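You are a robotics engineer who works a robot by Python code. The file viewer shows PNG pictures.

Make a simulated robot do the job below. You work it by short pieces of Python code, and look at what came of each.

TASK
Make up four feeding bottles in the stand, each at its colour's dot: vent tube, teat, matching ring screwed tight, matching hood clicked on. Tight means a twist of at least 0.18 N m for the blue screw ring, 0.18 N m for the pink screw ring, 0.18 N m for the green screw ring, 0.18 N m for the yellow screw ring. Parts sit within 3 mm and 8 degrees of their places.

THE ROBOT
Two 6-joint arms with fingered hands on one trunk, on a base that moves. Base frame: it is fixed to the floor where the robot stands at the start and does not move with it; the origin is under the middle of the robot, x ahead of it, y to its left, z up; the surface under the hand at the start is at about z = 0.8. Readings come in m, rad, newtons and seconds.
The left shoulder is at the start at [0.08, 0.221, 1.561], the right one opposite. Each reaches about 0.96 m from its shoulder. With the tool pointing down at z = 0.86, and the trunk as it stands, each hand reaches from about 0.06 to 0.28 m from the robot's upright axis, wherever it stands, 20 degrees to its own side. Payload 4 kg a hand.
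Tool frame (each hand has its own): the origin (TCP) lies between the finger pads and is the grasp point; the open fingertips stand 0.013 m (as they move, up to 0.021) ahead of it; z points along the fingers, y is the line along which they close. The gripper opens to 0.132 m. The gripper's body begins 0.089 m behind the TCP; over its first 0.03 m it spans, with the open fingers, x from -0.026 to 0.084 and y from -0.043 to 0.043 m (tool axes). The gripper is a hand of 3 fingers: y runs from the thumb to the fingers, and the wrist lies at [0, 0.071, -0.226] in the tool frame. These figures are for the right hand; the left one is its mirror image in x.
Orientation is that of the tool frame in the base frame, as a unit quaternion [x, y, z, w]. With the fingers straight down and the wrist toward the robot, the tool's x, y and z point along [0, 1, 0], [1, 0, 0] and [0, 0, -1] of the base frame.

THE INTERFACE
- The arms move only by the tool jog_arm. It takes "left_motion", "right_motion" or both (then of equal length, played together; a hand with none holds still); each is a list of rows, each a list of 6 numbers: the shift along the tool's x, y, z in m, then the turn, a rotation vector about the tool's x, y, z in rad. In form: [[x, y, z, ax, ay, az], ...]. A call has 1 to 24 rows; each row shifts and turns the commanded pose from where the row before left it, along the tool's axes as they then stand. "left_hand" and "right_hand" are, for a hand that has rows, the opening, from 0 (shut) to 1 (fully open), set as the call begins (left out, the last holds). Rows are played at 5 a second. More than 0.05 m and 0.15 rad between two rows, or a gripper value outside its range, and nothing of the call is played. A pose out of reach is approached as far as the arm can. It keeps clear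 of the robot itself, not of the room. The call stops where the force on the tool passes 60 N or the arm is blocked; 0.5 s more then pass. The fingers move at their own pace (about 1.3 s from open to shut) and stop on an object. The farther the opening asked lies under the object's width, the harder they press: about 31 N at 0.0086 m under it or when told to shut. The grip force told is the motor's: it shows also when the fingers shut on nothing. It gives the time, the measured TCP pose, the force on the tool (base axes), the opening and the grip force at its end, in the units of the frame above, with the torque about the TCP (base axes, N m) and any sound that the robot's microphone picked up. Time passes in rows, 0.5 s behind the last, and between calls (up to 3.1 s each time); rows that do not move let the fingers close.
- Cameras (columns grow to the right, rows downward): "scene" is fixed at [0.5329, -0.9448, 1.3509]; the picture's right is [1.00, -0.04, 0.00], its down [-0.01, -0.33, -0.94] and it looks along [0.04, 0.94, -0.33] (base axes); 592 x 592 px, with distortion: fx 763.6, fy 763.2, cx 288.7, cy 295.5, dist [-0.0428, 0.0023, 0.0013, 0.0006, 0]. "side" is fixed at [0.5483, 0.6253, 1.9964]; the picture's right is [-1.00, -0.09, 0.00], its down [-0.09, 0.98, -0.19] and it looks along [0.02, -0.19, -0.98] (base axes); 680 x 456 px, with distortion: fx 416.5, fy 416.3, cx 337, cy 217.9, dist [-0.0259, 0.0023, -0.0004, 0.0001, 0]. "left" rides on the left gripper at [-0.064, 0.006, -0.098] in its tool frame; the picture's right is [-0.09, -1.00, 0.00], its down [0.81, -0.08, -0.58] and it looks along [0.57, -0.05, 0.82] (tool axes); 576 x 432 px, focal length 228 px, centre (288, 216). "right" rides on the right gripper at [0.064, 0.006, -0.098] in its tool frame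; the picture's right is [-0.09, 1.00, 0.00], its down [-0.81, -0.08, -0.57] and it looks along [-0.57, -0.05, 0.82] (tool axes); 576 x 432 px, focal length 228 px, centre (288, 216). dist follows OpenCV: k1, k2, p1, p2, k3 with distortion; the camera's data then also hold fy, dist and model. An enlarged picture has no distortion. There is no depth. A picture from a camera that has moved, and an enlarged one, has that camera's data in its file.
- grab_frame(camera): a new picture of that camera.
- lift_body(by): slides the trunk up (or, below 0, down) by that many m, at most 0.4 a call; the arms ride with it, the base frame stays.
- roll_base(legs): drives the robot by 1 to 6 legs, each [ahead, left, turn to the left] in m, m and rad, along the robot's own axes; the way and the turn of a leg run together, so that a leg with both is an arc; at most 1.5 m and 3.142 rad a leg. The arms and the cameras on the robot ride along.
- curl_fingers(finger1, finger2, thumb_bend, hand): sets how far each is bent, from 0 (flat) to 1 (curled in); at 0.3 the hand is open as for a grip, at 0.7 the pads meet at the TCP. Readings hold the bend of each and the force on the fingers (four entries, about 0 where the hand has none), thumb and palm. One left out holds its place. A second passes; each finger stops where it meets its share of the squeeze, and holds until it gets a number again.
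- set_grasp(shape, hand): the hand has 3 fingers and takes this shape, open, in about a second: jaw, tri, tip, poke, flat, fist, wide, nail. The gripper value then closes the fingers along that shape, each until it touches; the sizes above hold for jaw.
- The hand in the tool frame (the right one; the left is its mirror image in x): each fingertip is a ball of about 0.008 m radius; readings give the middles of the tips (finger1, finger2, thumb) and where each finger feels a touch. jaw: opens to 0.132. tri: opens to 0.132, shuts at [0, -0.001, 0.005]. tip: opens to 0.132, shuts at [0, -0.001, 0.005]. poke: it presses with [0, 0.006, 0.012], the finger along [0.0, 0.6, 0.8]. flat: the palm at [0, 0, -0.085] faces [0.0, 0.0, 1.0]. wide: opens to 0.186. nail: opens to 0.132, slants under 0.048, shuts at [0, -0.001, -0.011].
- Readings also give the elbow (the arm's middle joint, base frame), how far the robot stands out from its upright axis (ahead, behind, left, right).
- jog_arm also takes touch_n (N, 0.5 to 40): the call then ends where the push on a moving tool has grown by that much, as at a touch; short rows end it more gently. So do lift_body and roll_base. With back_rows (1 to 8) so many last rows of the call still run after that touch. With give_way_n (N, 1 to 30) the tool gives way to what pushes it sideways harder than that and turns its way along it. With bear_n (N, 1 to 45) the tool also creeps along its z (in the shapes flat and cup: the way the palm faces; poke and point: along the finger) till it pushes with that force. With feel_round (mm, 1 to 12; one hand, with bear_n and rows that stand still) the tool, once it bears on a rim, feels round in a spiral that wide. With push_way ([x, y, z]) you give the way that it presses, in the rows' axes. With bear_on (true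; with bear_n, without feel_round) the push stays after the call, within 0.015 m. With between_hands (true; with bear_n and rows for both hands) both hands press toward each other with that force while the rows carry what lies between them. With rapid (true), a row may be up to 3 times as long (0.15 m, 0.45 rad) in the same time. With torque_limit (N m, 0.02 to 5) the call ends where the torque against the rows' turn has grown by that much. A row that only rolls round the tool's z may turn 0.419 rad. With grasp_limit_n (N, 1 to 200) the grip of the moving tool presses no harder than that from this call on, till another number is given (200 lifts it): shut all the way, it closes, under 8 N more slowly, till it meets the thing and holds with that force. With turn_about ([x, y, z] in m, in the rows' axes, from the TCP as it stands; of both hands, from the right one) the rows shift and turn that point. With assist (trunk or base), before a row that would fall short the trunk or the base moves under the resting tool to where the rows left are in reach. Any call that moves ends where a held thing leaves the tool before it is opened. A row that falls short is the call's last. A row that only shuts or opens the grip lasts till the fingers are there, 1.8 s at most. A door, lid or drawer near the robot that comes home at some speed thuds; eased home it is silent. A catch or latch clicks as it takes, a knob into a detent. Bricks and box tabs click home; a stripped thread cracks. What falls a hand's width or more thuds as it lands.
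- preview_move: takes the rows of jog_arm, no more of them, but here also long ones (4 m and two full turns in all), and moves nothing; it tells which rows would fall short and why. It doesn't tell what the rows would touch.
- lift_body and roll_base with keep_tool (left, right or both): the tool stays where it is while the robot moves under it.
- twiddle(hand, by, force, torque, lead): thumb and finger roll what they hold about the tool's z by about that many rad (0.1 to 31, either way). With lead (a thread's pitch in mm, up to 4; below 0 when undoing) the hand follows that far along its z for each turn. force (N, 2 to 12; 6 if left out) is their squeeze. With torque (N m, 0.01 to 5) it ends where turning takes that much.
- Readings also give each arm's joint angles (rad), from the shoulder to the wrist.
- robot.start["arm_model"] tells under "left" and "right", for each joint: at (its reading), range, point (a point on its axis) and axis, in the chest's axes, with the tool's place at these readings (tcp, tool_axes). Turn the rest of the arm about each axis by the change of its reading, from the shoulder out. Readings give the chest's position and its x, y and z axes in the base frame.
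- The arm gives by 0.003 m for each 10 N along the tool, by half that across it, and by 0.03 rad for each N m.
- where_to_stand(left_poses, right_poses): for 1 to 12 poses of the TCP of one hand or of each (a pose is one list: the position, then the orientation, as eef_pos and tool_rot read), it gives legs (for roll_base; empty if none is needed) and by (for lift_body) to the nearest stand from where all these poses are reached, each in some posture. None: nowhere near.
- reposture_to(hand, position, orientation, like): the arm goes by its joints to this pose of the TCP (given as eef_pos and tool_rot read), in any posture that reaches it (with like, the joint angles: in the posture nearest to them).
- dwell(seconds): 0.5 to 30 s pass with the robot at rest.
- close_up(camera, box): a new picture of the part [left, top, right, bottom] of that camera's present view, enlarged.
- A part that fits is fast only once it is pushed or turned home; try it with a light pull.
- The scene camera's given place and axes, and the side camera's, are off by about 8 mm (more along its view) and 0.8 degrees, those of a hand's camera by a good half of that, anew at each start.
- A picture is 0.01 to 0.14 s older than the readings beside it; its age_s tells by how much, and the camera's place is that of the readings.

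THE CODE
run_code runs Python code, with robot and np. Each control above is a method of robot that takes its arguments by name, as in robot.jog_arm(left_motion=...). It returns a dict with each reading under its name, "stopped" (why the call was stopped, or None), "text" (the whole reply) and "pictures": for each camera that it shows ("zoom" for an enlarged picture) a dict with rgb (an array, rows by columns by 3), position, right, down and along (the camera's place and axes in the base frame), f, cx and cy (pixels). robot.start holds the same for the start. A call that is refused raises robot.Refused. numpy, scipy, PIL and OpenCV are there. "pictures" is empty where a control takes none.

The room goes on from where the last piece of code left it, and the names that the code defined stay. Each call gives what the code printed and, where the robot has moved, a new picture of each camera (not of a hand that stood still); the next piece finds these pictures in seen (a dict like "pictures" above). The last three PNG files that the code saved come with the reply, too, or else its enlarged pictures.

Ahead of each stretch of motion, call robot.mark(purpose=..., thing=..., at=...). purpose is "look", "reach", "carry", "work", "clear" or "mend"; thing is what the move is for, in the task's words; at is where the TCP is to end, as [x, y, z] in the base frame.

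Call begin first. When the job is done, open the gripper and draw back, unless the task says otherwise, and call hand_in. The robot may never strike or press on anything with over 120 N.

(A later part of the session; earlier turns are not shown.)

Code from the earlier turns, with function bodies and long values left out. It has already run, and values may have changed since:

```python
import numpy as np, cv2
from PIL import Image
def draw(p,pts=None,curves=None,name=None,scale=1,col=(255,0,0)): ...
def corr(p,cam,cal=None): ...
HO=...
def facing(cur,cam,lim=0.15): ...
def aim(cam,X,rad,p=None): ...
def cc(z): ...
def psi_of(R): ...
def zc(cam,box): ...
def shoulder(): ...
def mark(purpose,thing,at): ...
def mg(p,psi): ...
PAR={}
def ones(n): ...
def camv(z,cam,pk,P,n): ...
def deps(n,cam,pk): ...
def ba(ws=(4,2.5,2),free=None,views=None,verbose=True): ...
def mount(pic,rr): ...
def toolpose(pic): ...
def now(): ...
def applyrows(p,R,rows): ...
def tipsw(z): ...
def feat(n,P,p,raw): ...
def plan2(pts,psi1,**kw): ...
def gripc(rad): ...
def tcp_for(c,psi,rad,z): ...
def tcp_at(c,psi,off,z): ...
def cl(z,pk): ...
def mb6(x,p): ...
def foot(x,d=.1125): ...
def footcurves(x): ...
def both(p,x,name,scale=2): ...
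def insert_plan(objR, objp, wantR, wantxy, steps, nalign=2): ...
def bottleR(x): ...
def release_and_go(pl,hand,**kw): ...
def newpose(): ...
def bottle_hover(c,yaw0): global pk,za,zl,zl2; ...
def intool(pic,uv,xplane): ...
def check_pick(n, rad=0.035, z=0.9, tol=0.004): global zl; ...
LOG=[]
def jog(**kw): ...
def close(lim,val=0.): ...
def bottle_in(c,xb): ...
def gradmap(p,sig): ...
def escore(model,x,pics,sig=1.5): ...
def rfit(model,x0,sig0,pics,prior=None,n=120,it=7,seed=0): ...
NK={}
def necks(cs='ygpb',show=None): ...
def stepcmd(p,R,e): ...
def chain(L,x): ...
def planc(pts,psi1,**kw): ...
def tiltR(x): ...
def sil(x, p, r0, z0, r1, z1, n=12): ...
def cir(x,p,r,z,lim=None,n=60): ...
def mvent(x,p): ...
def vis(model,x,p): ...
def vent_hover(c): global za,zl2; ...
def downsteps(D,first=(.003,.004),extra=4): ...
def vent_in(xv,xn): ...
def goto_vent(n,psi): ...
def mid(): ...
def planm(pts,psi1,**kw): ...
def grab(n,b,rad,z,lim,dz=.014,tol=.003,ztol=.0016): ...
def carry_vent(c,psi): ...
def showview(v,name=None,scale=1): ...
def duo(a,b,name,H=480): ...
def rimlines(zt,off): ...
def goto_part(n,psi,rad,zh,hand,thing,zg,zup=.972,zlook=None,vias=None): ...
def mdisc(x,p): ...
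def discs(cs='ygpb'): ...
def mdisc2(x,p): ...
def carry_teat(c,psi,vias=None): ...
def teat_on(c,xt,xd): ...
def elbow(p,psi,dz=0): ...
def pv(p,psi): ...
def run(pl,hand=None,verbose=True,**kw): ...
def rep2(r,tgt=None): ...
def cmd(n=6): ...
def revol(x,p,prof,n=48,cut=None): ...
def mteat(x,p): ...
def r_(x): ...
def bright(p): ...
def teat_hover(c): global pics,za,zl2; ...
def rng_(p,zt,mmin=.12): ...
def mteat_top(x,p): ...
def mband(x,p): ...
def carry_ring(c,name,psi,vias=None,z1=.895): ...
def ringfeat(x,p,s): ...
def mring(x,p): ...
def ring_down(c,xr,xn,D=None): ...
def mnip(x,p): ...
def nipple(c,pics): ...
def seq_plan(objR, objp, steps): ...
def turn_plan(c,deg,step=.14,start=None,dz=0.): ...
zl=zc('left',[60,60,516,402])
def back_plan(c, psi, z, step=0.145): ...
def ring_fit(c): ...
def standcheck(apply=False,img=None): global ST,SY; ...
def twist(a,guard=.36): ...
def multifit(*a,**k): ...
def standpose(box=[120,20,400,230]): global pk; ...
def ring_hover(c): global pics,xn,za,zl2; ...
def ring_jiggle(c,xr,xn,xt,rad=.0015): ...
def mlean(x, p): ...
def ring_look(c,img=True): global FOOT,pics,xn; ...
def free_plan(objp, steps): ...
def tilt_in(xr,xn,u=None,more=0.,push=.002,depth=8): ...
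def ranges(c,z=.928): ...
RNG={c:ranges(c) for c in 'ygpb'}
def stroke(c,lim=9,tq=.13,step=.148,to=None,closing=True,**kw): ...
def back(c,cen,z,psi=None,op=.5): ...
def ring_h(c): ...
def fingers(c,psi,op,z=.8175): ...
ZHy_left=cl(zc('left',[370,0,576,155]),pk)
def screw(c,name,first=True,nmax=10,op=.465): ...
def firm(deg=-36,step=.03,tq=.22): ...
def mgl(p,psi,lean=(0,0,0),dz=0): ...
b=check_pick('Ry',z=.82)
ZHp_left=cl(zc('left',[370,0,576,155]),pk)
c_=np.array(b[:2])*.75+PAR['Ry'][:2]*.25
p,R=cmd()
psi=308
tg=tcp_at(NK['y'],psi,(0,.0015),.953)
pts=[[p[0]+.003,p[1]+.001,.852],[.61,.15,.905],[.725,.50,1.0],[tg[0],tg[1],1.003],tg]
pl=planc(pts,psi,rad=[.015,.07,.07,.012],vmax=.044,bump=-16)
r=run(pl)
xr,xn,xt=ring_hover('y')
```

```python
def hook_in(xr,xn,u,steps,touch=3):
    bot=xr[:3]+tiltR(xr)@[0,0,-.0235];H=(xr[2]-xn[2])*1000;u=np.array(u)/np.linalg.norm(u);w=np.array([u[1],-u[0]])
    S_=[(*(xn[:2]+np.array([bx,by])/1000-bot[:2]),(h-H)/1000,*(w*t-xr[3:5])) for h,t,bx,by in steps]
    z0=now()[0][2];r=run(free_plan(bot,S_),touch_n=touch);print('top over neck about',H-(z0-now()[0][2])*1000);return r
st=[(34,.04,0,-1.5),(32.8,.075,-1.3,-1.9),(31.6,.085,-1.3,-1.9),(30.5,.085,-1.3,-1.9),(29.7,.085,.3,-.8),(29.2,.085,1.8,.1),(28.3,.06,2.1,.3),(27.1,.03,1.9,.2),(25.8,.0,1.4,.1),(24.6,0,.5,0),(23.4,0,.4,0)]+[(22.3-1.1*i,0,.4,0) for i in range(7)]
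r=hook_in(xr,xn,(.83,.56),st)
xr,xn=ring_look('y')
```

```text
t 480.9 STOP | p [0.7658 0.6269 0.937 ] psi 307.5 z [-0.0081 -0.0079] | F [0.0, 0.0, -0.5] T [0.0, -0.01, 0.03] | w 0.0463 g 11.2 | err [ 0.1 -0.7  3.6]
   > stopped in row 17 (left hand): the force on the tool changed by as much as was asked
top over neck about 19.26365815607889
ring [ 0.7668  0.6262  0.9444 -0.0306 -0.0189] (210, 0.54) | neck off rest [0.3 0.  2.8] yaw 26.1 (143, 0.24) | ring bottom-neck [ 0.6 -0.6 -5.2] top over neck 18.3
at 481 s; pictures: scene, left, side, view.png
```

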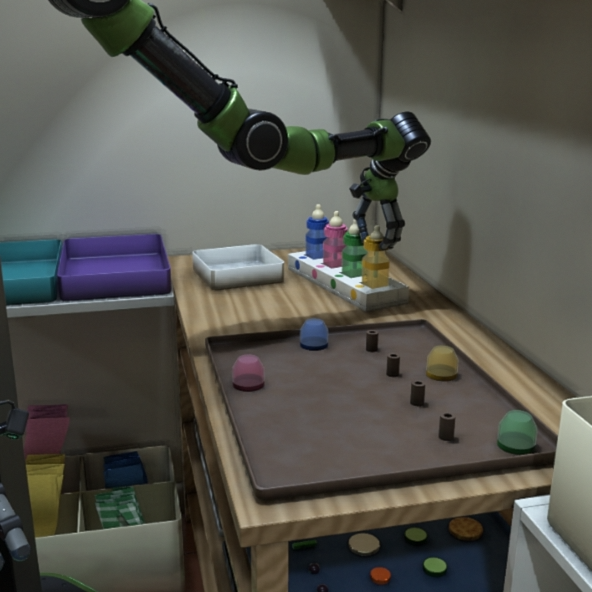

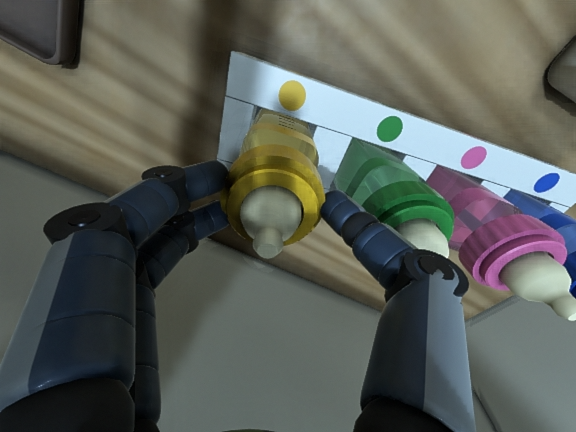

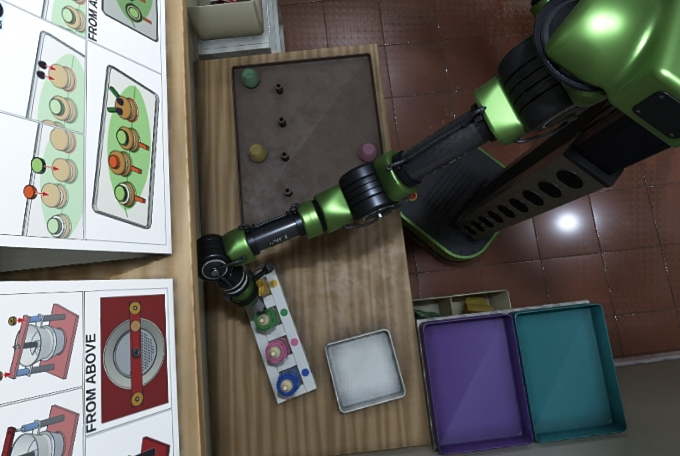

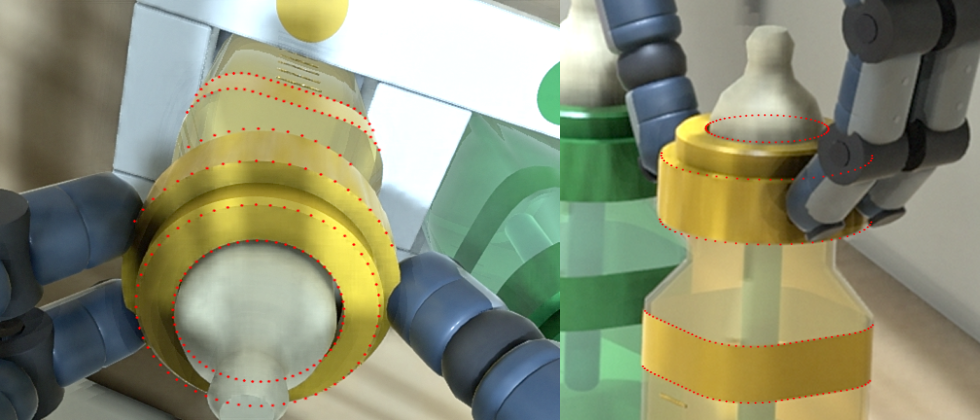

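```python
RNG['y']=(337,226)
r,tot=screw('y','yellow',nmax=1)
xr=ring_h('y')
```

```text
t 483.6 turned 82 F [-0.8, -2.2, 5.2] T [-0.04, -0.01, 0.05] g 10.9 []
     ring top over rest neck 17.3 tilt [-0.025 -0.004] off [0.9 0.2] bottle yaw 23.3
   back None [0.2, 0.1, 0.3] [0.0, 0.0, 0.0, 0.0, 0.1, 0.1]
t 491.8 turned 112 F [0.4, -0.3, 0.1] T [-0.04, 0.0, 0.01] g 8.6 []
total 193.18465113952675
     ring top over rest neck 16.3 tilt [-0.029 -0.019] off [-0.3  1.2] bottle yaw 24.5
at 492 s; pictures: scene, left, side, 1300_zoom.png, 1302_zoom.png, 1303_zoom.png
```

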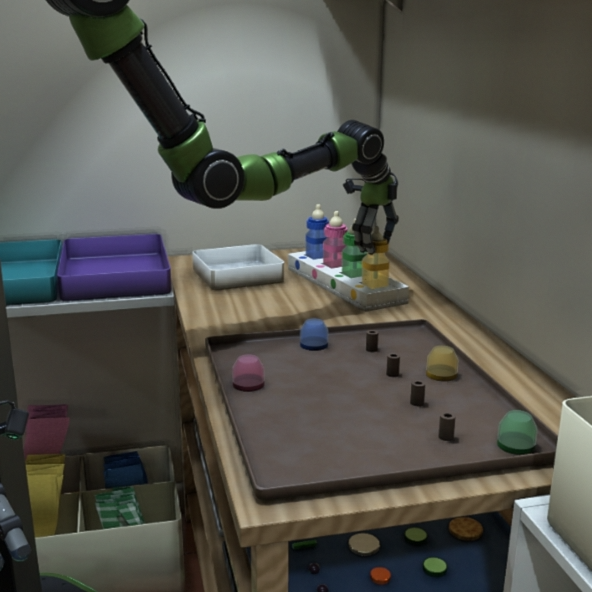

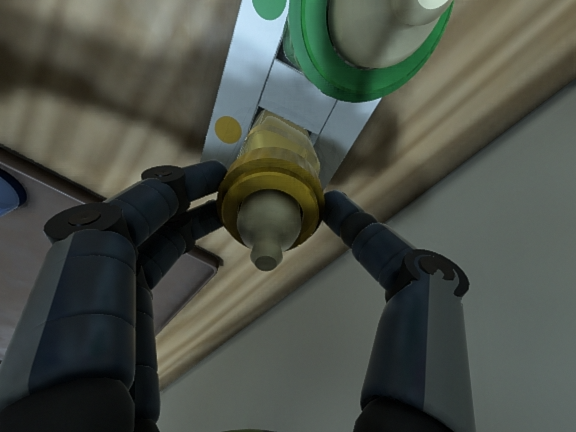

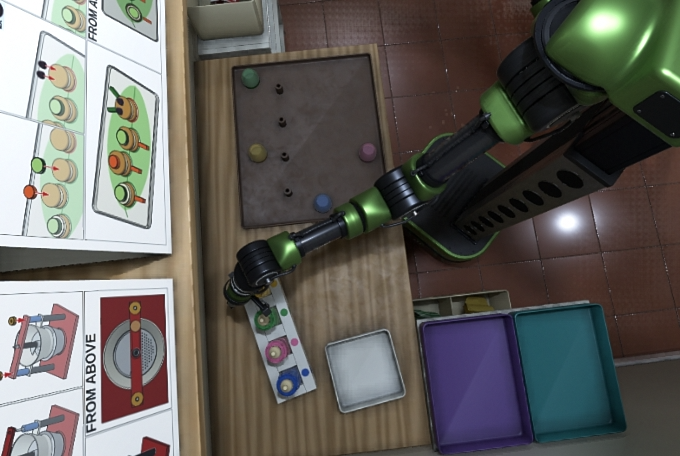

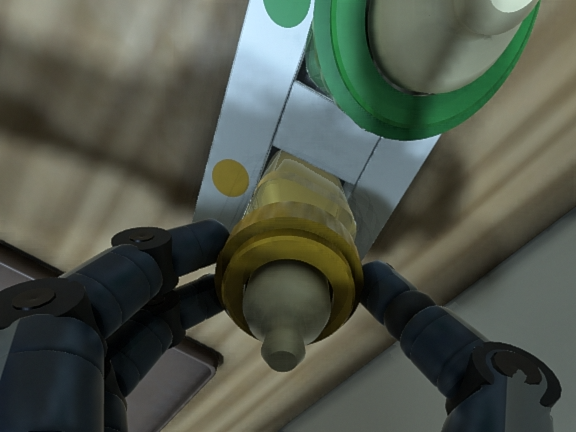

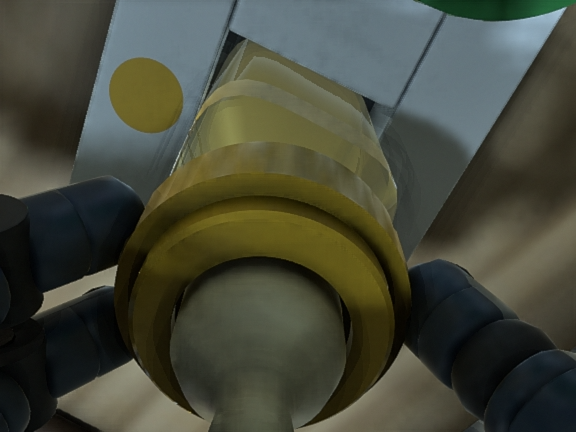

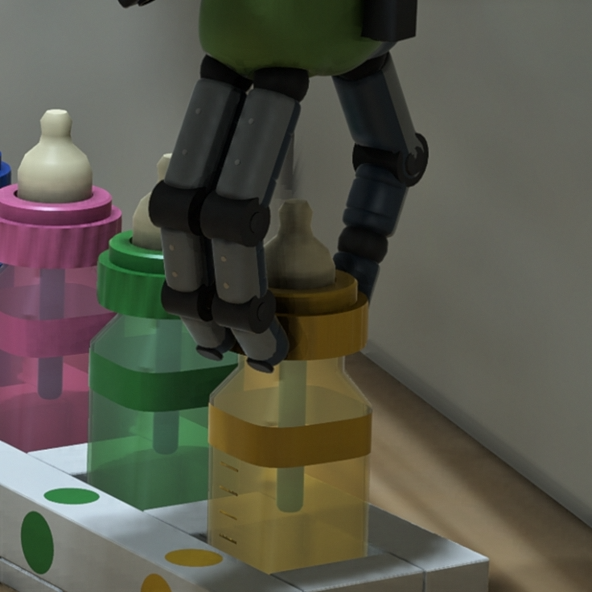

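```python
r,tot=screw('y','yellow',first=False,nmax=6)
xr=ring_h('y');print(psi_of(now()[1]),r['stopped'])
```

```text
ring top over rest neck 16.3 tilt [-0.027 -0.023] off [-0.3  1.2] bottle yaw 24.5
   back None [-0.6, 0.3, -0.4] [0.0, 0.0, 0.1, 0.0, 0.1, 0.0]
t 499.6 turned 111 F [-0.6, -0.5, 1.5] T [-0.02, -0.04, 0.01] g 8.9 []
     ring top over rest neck 15.4 tilt [-0.03  -0.019] off [-0.5  0.5] bottle yaw 24.4
   back None [0.1, -0.1, 0.6] [0.0, 0.0, 0.0, 0.0, 0.0, 0.0]
t 506.9 turned 112 F [-0.3, -1.4, 0.4] T [-0.04, 0.04, 0.03] g 8.8 []
     ring top over rest neck 14.4 tilt [-0.048 -0.002] off [0.  1.8] bottle yaw 24.6
   back None [0.1, 0.1, -0.7] [0.0, 0.0, 0.0, 0.1, 0.0, 0.0]
t 514.8 turned 112 F [0.5, -1.2, -0.3] T [-0.03, 0.01, 0.03] g 8.9 []
     ring top over rest neck 13.0 tilt [-0.046 -0.018] off [0.1 2.2] bottle yaw 24.8
   back None [0.6, -0.3, -0.4] [0.0, 0.0, 0.1, 0.0, 0.1, 0.1]
t 520.9 turned 54 F [-0.6, 0.5, 1.3] T [-0.03, 0.0, -0.02] g 9.3 ['stopped in row 11 (left hand): the torque grew by the amount asked']
total 389.05705650862
     ring top over rest neck 12.1 tilt [-0.016 -0.039] off [-0.9  2. ] bottle yaw 25.3
282.68695690326547 stopped in row 11 (left hand): the torque grew by the amount asked; the commanded pose is now the measured one
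at 521 s; pictures: scene, left, side, 1369_zoom.png, 1371_zoom.png, 1372_zoom.png
```

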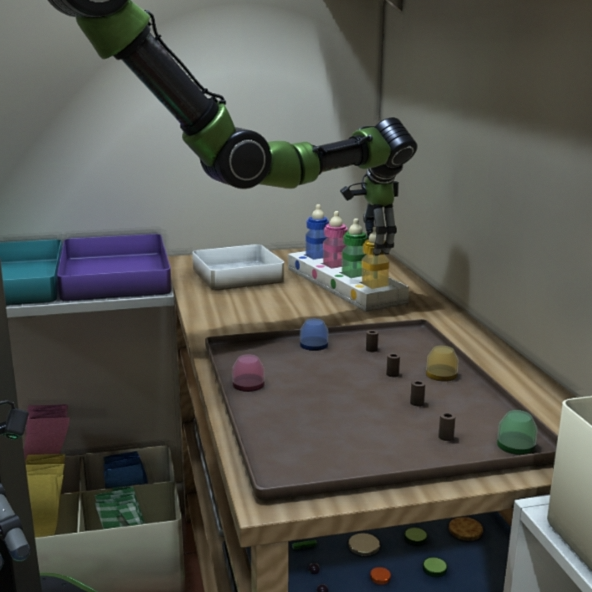

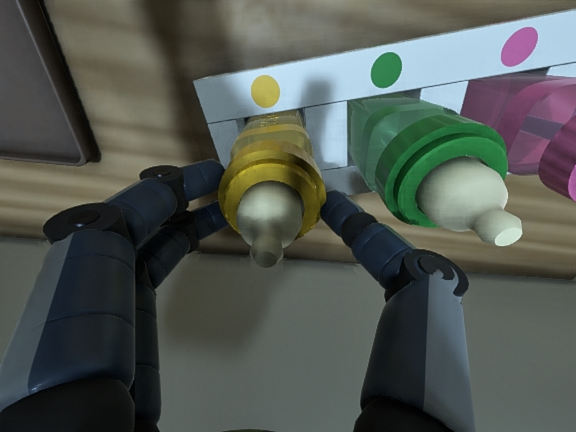

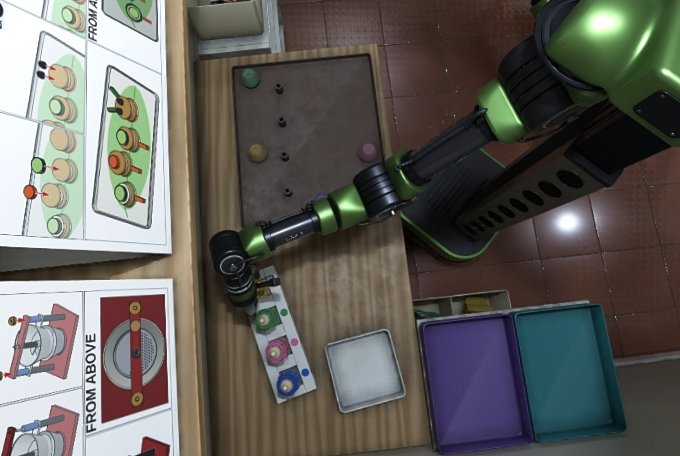

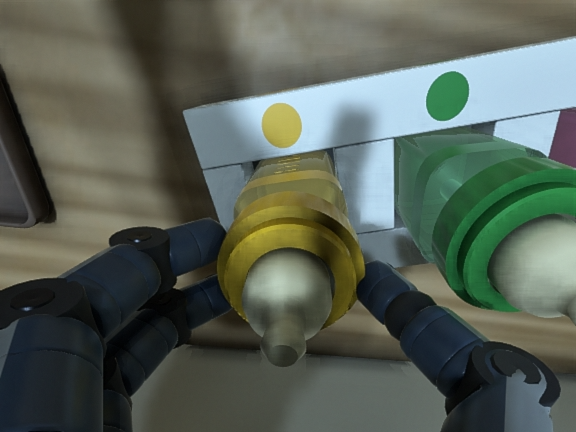

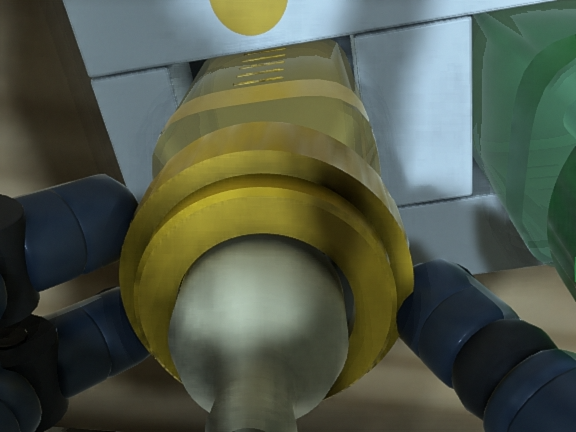

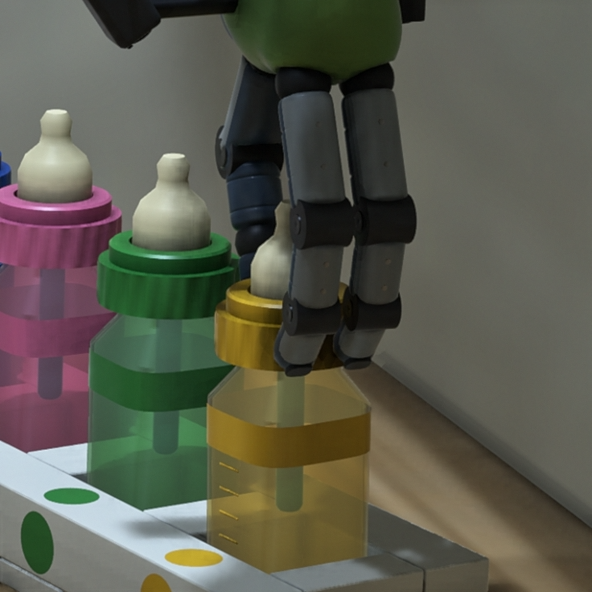

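```python
r=firm(tq=.24)
```

```text
t 522.5 STOP | p [0.7681 0.6289 0.9266] psi 278.2 z [-0.0014 -0.004 ] | F [0.6, -1.7, 2.6] T [-0.02, 0.01, 0.14] | w 0.0459 g 16.8 | err [-0.1 -1.3 -0.8]
   > stopped in row 6 (left hand): the torque grew by the amount asked
turned 4.46191026327449
at 523 s; pictures: scene, left, side
```

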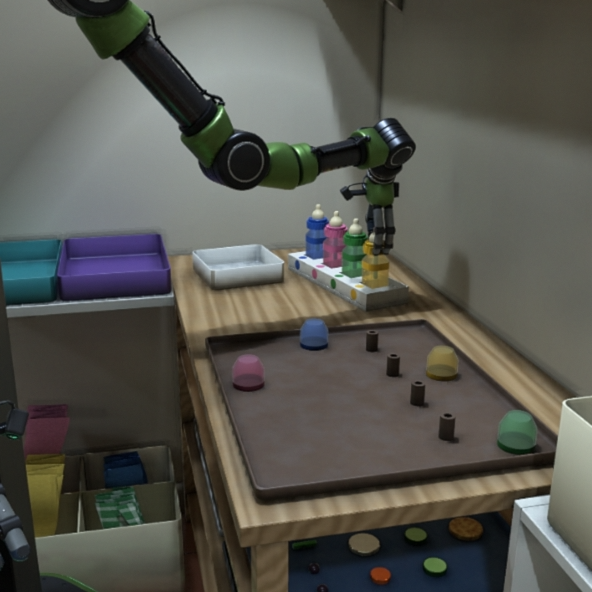

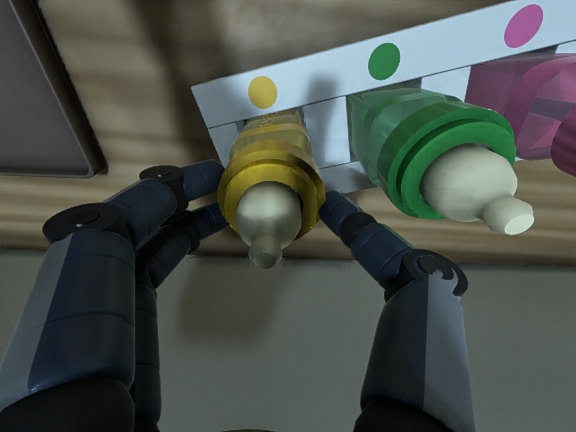

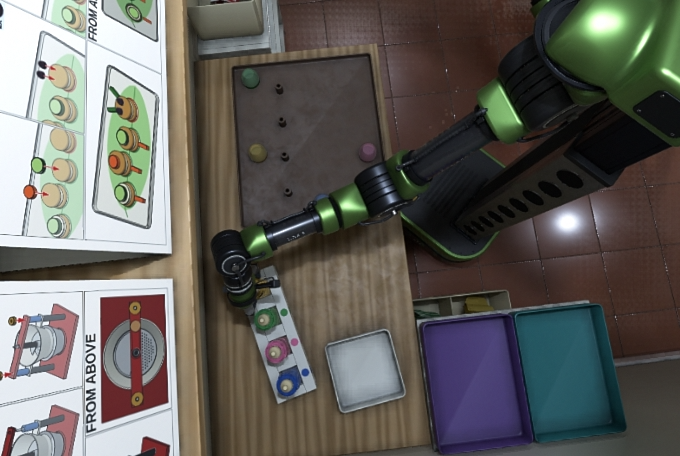

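```python
r=twist(.022)
xr=ring_h('y')
standcheck()
HZ={n:[cc(aim('scene',[*HO[n][:2],.83],.045)),cc(aim('side',[*HO[n][:2],.83],.045))] for n in HO}
Image.fromarray(np.vstack([np.hstack([cv2.resize(bright(HZ[n][0])['rgb'][120:472,120:472],(352,352)) for n in HO]),np.hstack([cv2.resize(bright(HZ[n][1])['rgb'][107:347,220:460],(352,352)) for n in HO])])).save('view.png')
```

```text
t 523.5 | p [0.7686 0.628  0.9264] psi 277.0 z [-0.0024 -0.0046] | F [1.9, -0.6, -0.2] T [0.02, -0.03, 0.33] | w 0.0459 g 16.7 
     ring top over rest neck 11.6 tilt [-0.014 -0.023] off [-0.6  0.7] bottle yaw 23.3
stand moved mm [-0.1  0.1] deg -0.05 (444, 0.27)
at 524 s; pictures: scene, side, view.png
```

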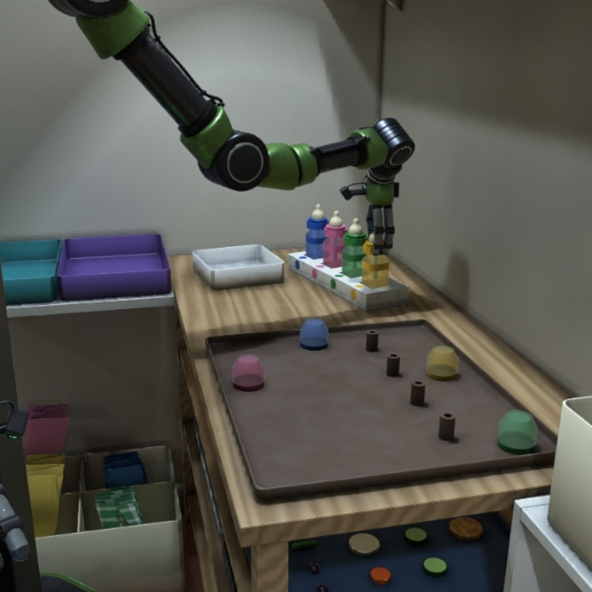

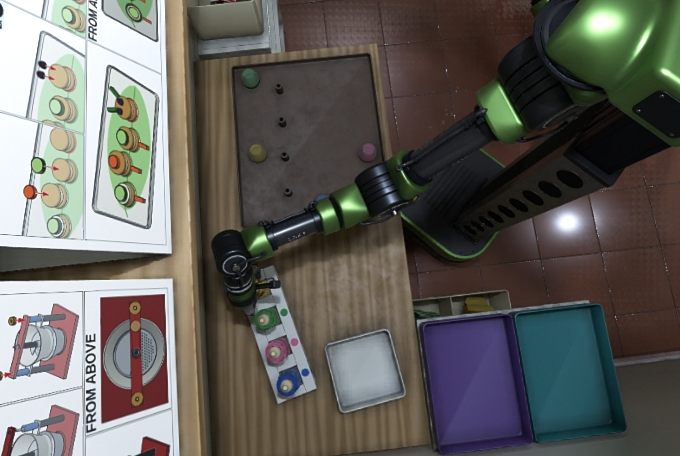

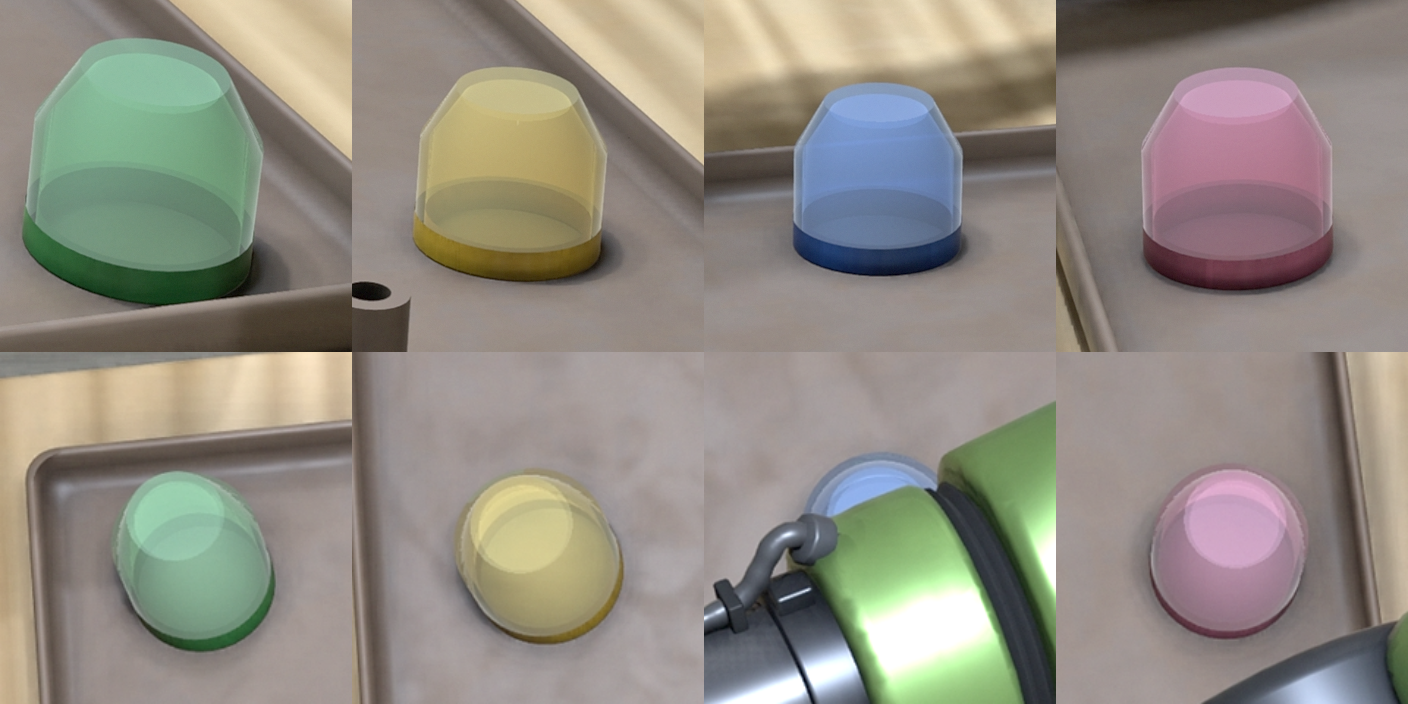

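```python
def hoodfeat(x,p,s):
    rb,hb,hs,rt,ht=s[:5]
    F=[cir(x,p,rb,0,0.05),cir(x,p,rb,hb,0.05)]
    top,_=cir(x,p,rt,ht)
    if p.get('cam')=='scene':
        F+= [(top,~facing(top,p['position'],-.15))]+sil(x,p,rb,0.001,rb,hs-.001)
    elif p.get('cam')=='left':
        F+= [(top,ones(len(top)))]
    return F
names=['Hg','Hy','Hb','Hp'];HS=np.array([.0265,.008,.032,.0175,.049])
HP={}
for n in names:
    pics_=HZ[n] if n!='Hb' else HZ[n][:1]
    m=lambda y,p:hoodfeat([y[0],y[1],.8057,0,0],p,np.r_[y[2],y[3],.030,y[4],y[5]])
    y,st,sc=multifit(m,[*HO[n][:2],.0265,.008,.0175,.049],[.002,.002,.0003,.0005,.001,.002],pics_,n=12)
    print(n,y,st,sc);HP[n]=y
ims=[[draw(bright(p),curves=vis(lambda y,p:hoodfeat([y[0],y[1],.8057,0,0],p,np.r_[y[2],y[3],.030,y[4],y[5]]),HP[n],p)) for p in HZ[n]] for n in names]
Image.fromarray(np.vstack([np.hstack([i[0][120:472,120:472] for i in ims]),np.hstack([cv2.resize(i[1][107:347,220:460],(352,352)) for i in ims])])).save('view.png')
```

```text
Hg [ 0.8816 -0.0106  0.0262  0.0034  0.0207  0.0476] (116, 0.44) 1024.090646031208
Hy [0.8267 0.2308 0.026  0.0096 0.0169 0.0477] (159, 0.24) 1298.0389892599983
Hb [0.6187 0.3676 0.026  0.0088 0.017  0.047 ] (110, 0.06) 876.9745349570534
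Hp [0.5005 0.1983 0.026  0.0048 0.0169 0.0483] (155, 0.27) 1228.3013969550866
at 524 s; pictures: view.png
```

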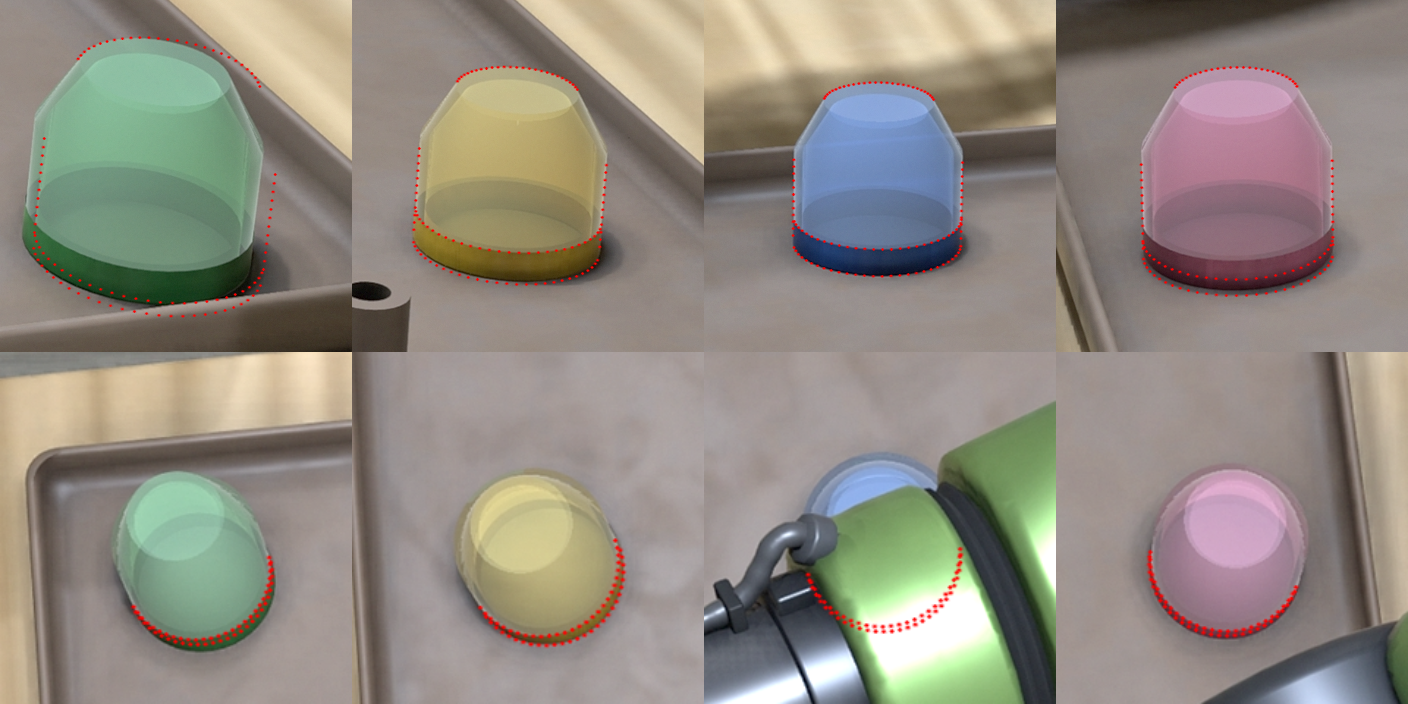

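```python
HS=np.array([.026,.0083,.031,.017,.0468])
def mhood(x,p): return hoodfeat(x,p,HS)
m3=lambda y,p:mhood([*y,0,0],p)
ex={'Hy':[ZHy_left],'Hp':[ZHp_left],'Hg':[],'Hb':[]}
init={'Hg':[.879,-.0105],'Hy':[.8267,.2308],'Hb':[.6187,.3676],'Hp':[.5005,.199]}
for n in names:
    pics_=(HZ[n] if n!='Hb' else HZ[n][:1])
    y,st,sc=multifit(m3,[*init[n],.8065],[.001,.001,.0007],pics_,n=12,prior=lambda y:(y[2:3]-.8062)/.001)
    print(n,y,st,sc);HP[n]=y
    if ex[n]:
        y2,st,sc=multifit(m3,y,[.001,.001,.0005],ex[n],n=12,prior=lambda y:(y[2:3]-.8062)/.001);print('   hand cam',y2,st);HP[n+'l']=y2
ims=[[draw(bright(p),curves=vis(m3,HP[n],p)) for p in HZ[n]] for n in names]
l_=np.hstack([cv2.resize(draw(bright(ex[n][0]),curves=vis(m3,HP[n+'l'],ex[n][0])),(704,528)) for n in ('Hy','Hp')])
Image.fromarray(np.vstack([np.hstack([i[0][120:472,120:472] for i in ims]),np.hstack([cv2.resize(i[1][107:347,220:460],(352,352)) for i in ims]),l_])).save('view.png')
```

```text
Hg [ 0.8798 -0.0073  0.8067] (164, 0.26) 1302.940298998844
Hy [0.8266 0.2307 0.8066] (163, 0.25) 1293.3347441223082
   hand cam [0.8271 0.2284 0.8056] (82, 0.42)
Hb [0.6187 0.3676 0.8059] (111, 0.27) 876.8139710881376
Hp [0.5005 0.1999 0.8065] (166, 0.25) 1294.269471313326
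   hand cam [0.4998 0.1979 0.8061] (79, 0.27)
at 524 s; pictures: view.png
```

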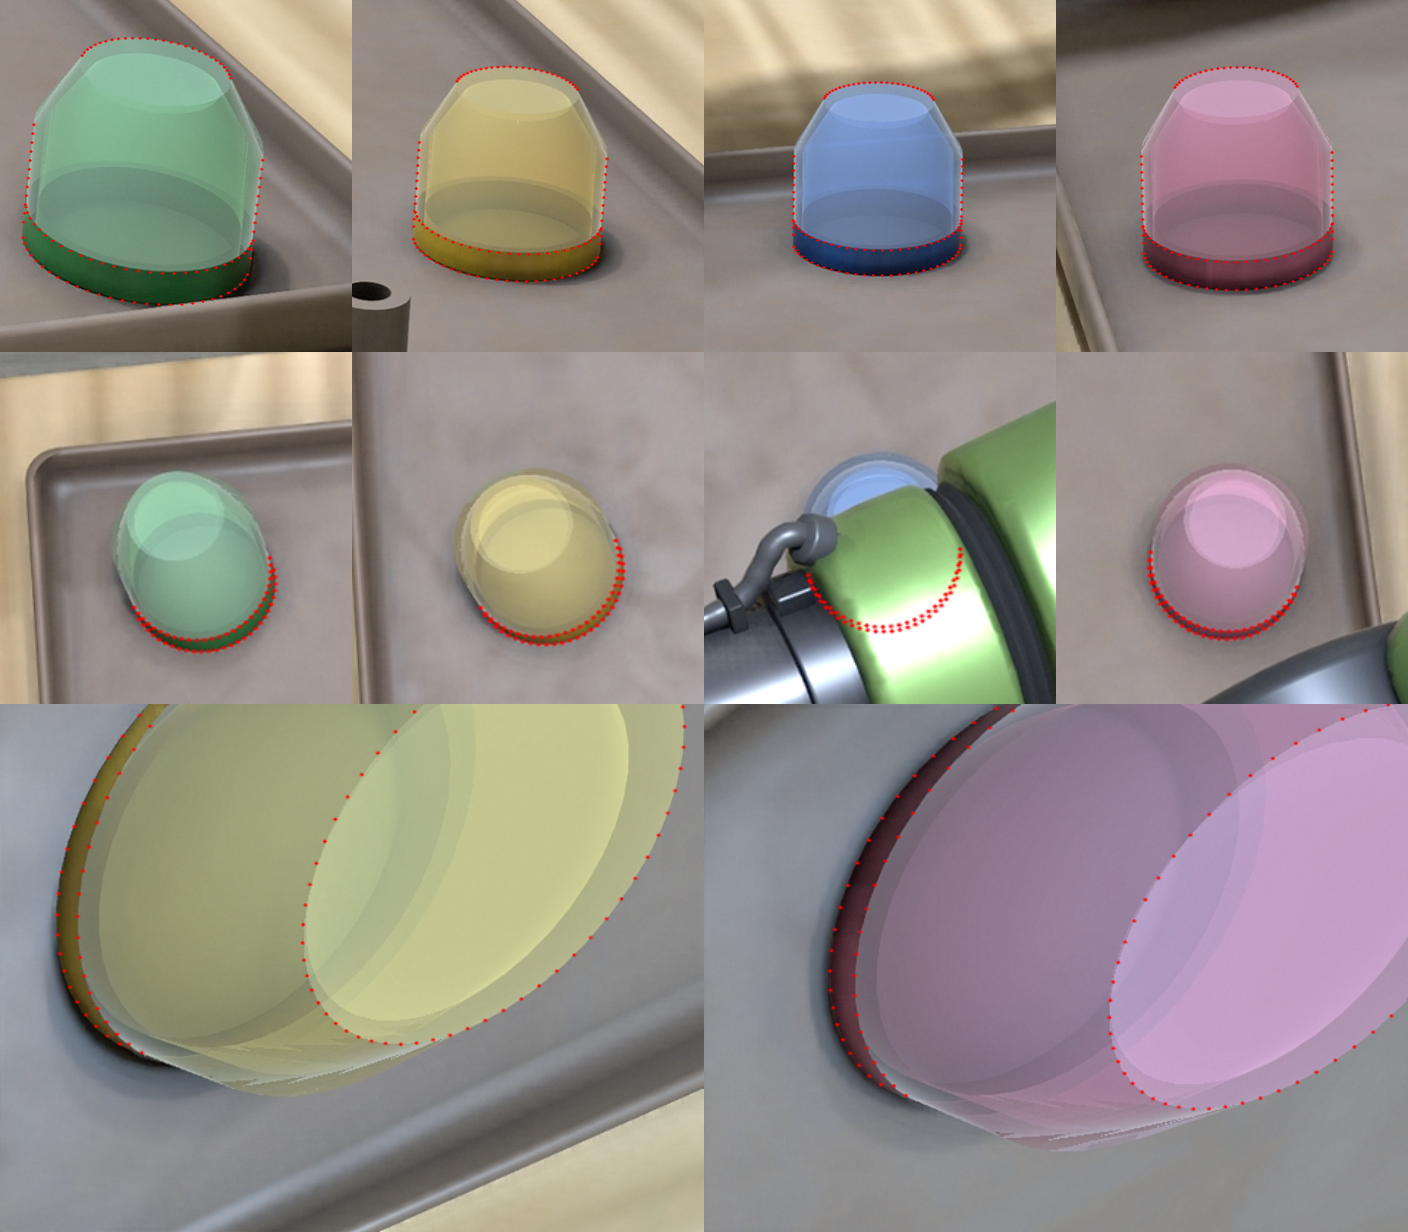

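```python
def hood_check(n):
    global zl
    p_=corr(robot.grab_frame(camera='left')['pictures']['left'],'left')
    zl=corr(aim('left',[*HP[n][:2],.832],.04,p=p_),'left');zl['cam']='left'
    y,st,sc=multifit(m3,HP[n],[.0015,.0015,.0007],[zl],n=12,prior=lambda y:(y[2:3]-.8062)/.001)
    print(n,y,st,'seen off by',((y-HP[n])*1000).round(1))
    Image.fromarray(draw(bright(zl),curves=vis(m3,y,zl))).save('view.png')
    assert np.linalg.norm((y-HP[n])[:2])<.005
    return y
def goto_hood(n,name,psi,zup,vias,bump=0,hand=.5,release=True):
    LOG.clear();p,R=now();tg=tcp_for(HP[n],psi,.026,.875)
    pts=([[p[0],p[1],zup]] if zup else [])+vias+[[tg[0],tg[1],.905],tg]
    pl=plan2(pts,psi,rad=([.014] if zup else [])+[.08]*len(vias)+[.028],bump=bump);print(len(pl['rows']),pl['m'].round(2))
    mark('reach',name+' hood',[tg[0],tg[1],.834])
    r=release_and_go(pl,hand) if release else run(pl)
    return hood_check(n)
b=goto_hood('Hb','blue',248,1.0,[[.71,.53,.99]])
```

```text
11 [0.53 0.45 0.38 0.34 0.33 0.34 0.36 0.4  0.44 0.5  0.53]
t 528.0 | p [0.6157 0.3723 0.8731] psi 247.6 z [0.0027 0.0002] | F [-0.4, -0.9, 0.0] T [0.03, 0.0, -0.01] | w 0.0657 g 0.0 | err [-3.4  3.7 -1.9]
Hb [0.6186 0.3674 0.8062] (102, 0.26) seen off by [-0.2 -0.2  0.4]
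at 528 s; pictures: scene, left, side, view.png
```

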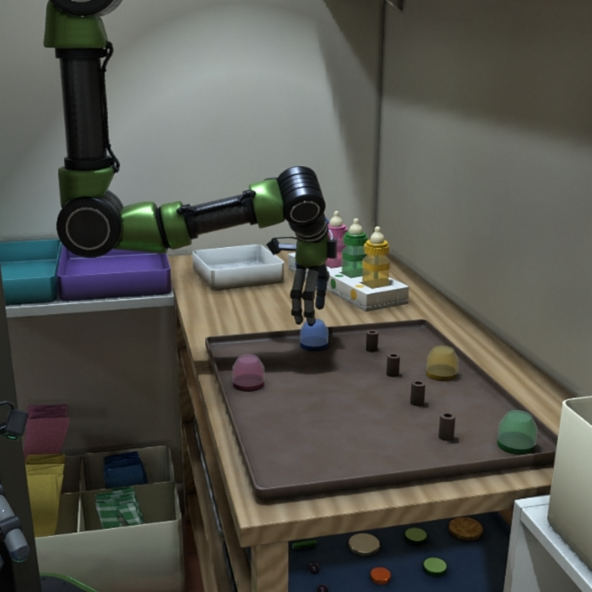

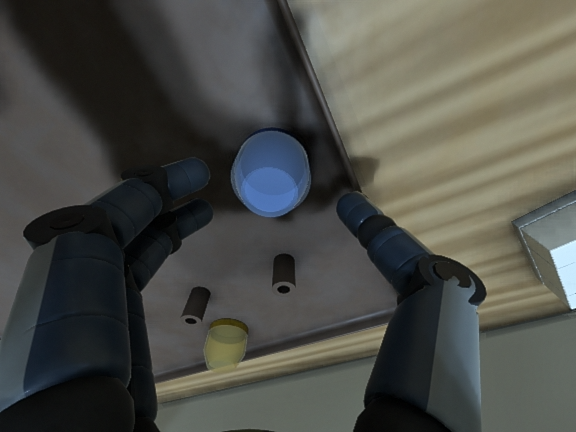

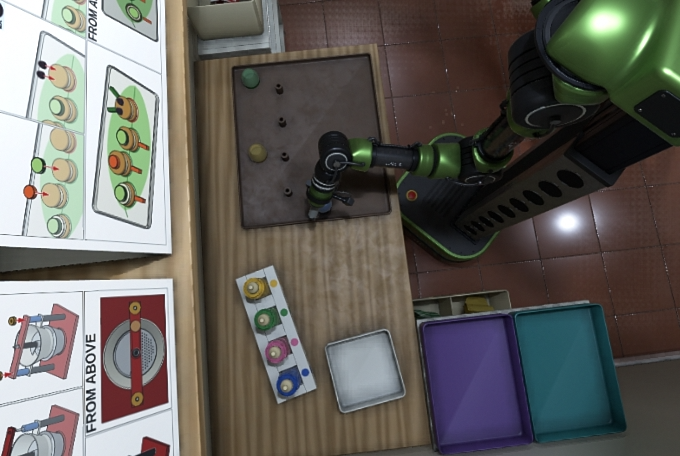

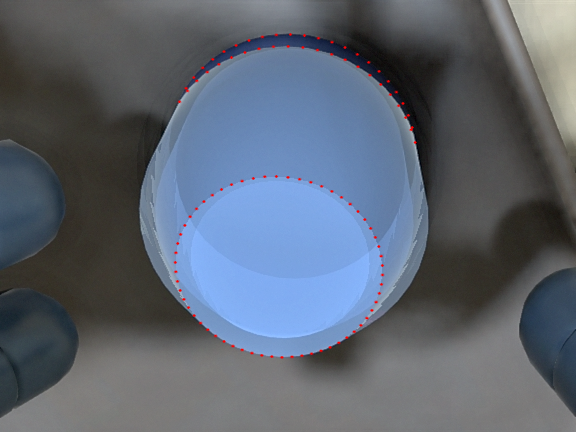

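```python
def grab_hood(b,z=.834,lim=14):
    LOG.clear();psi=psi_of(now()[1]);tg=tcp_for(b,psi,.026,z)
    pl=plan2([[tg[0],tg[1],z+.02],tg],psi,rad=.008,vmax=.016);r=run(pl)
    assert not r['stopped'] and np.linalg.norm(now()[0]-tg)<.0035
    return close(lim)
r=grab_hood(b)
```

```text
t 529.4 | p [0.621  0.3659 0.8324] psi 247.6 z [ 0.0028 -0.0022] | F [0.0, -0.1, -0.3] T [0.01, 0.03, -0.04] | w 0.0657 g 0.0 | err [ 2.  -2.5 -1.6]
Traceback (most recent call last):
  File "code135", line 6, in <module>
    r=grab_hood(b)
  File "code135", line 4, in grab_hood
    assert not r['stopped'] and np.linalg.norm(now()[0]-tg)<.0035
           ^^^^^^^^^^^^^^^^^^^^^^^^^^^^^^^^^^^^^^^^^^^^^^^^^^^^^^
AssertionError
at 529 s; pictures: scene, left, side
```

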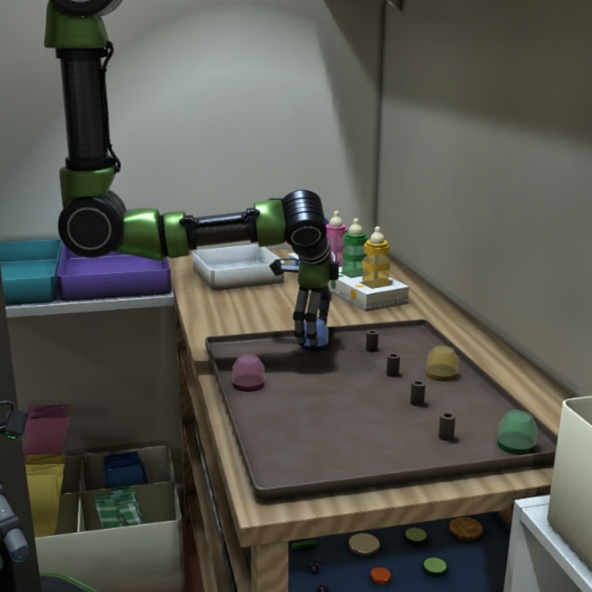

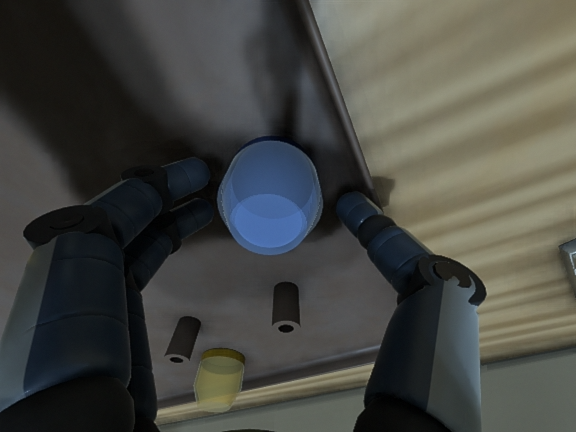

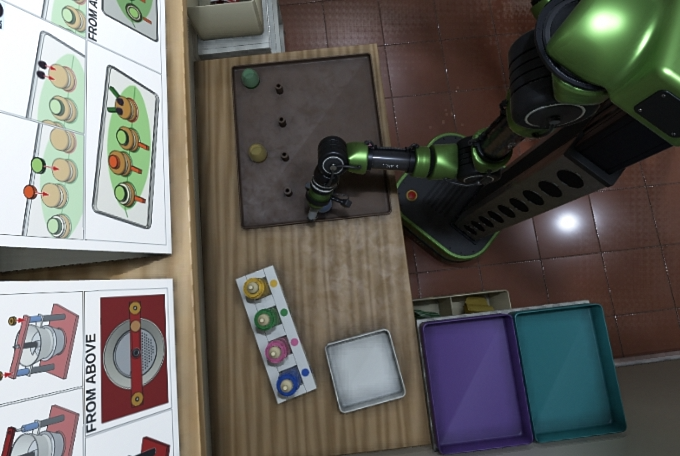

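```python
r=close(14)
def hood_in_hand(extra=[]):
    p,R=now();z=corr(zc('left',[185,105,365,265]),'left');z['cam']='left'
    x0=[*(p+R@[0,.001,.027]),0,0]
    x,st,sc=multifit(mhood,x0,[.0012,.0012,.001,.015,.015],[z]+extra,n=10)
    print('hood',x,st,'in tool',R.T@(x[:3]-p));Image.fromarray(draw(bright(z),curves=vis(mhood,x,z))).save('view.png');return x
xh=hood_in_hand()
```

```text
t 531.1 | p [0.6207 0.366  0.8324] psi 247.6 z [ 0.0033 -0.0024] | F [-0.7, -0.4, 0.4] T [0.0, 0.04, 0.04] | w 0.0454 g 14.4 
   tips [[-0.0119, 0.0306, 0.0043], [0.0119, 0.0292, 0.0049], [-0.0005, -0.0299, 0.0035]] [6.8, 6.2, 0.0, 0.0, 12.6, 0.2]
hood [ 0.6191  0.3655  0.8062  0.0108 -0.0074] (99, 0.21) in tool [-0.0014  0.0011  0.0262]
at 531 s; pictures: scene, left, side, view.png
```

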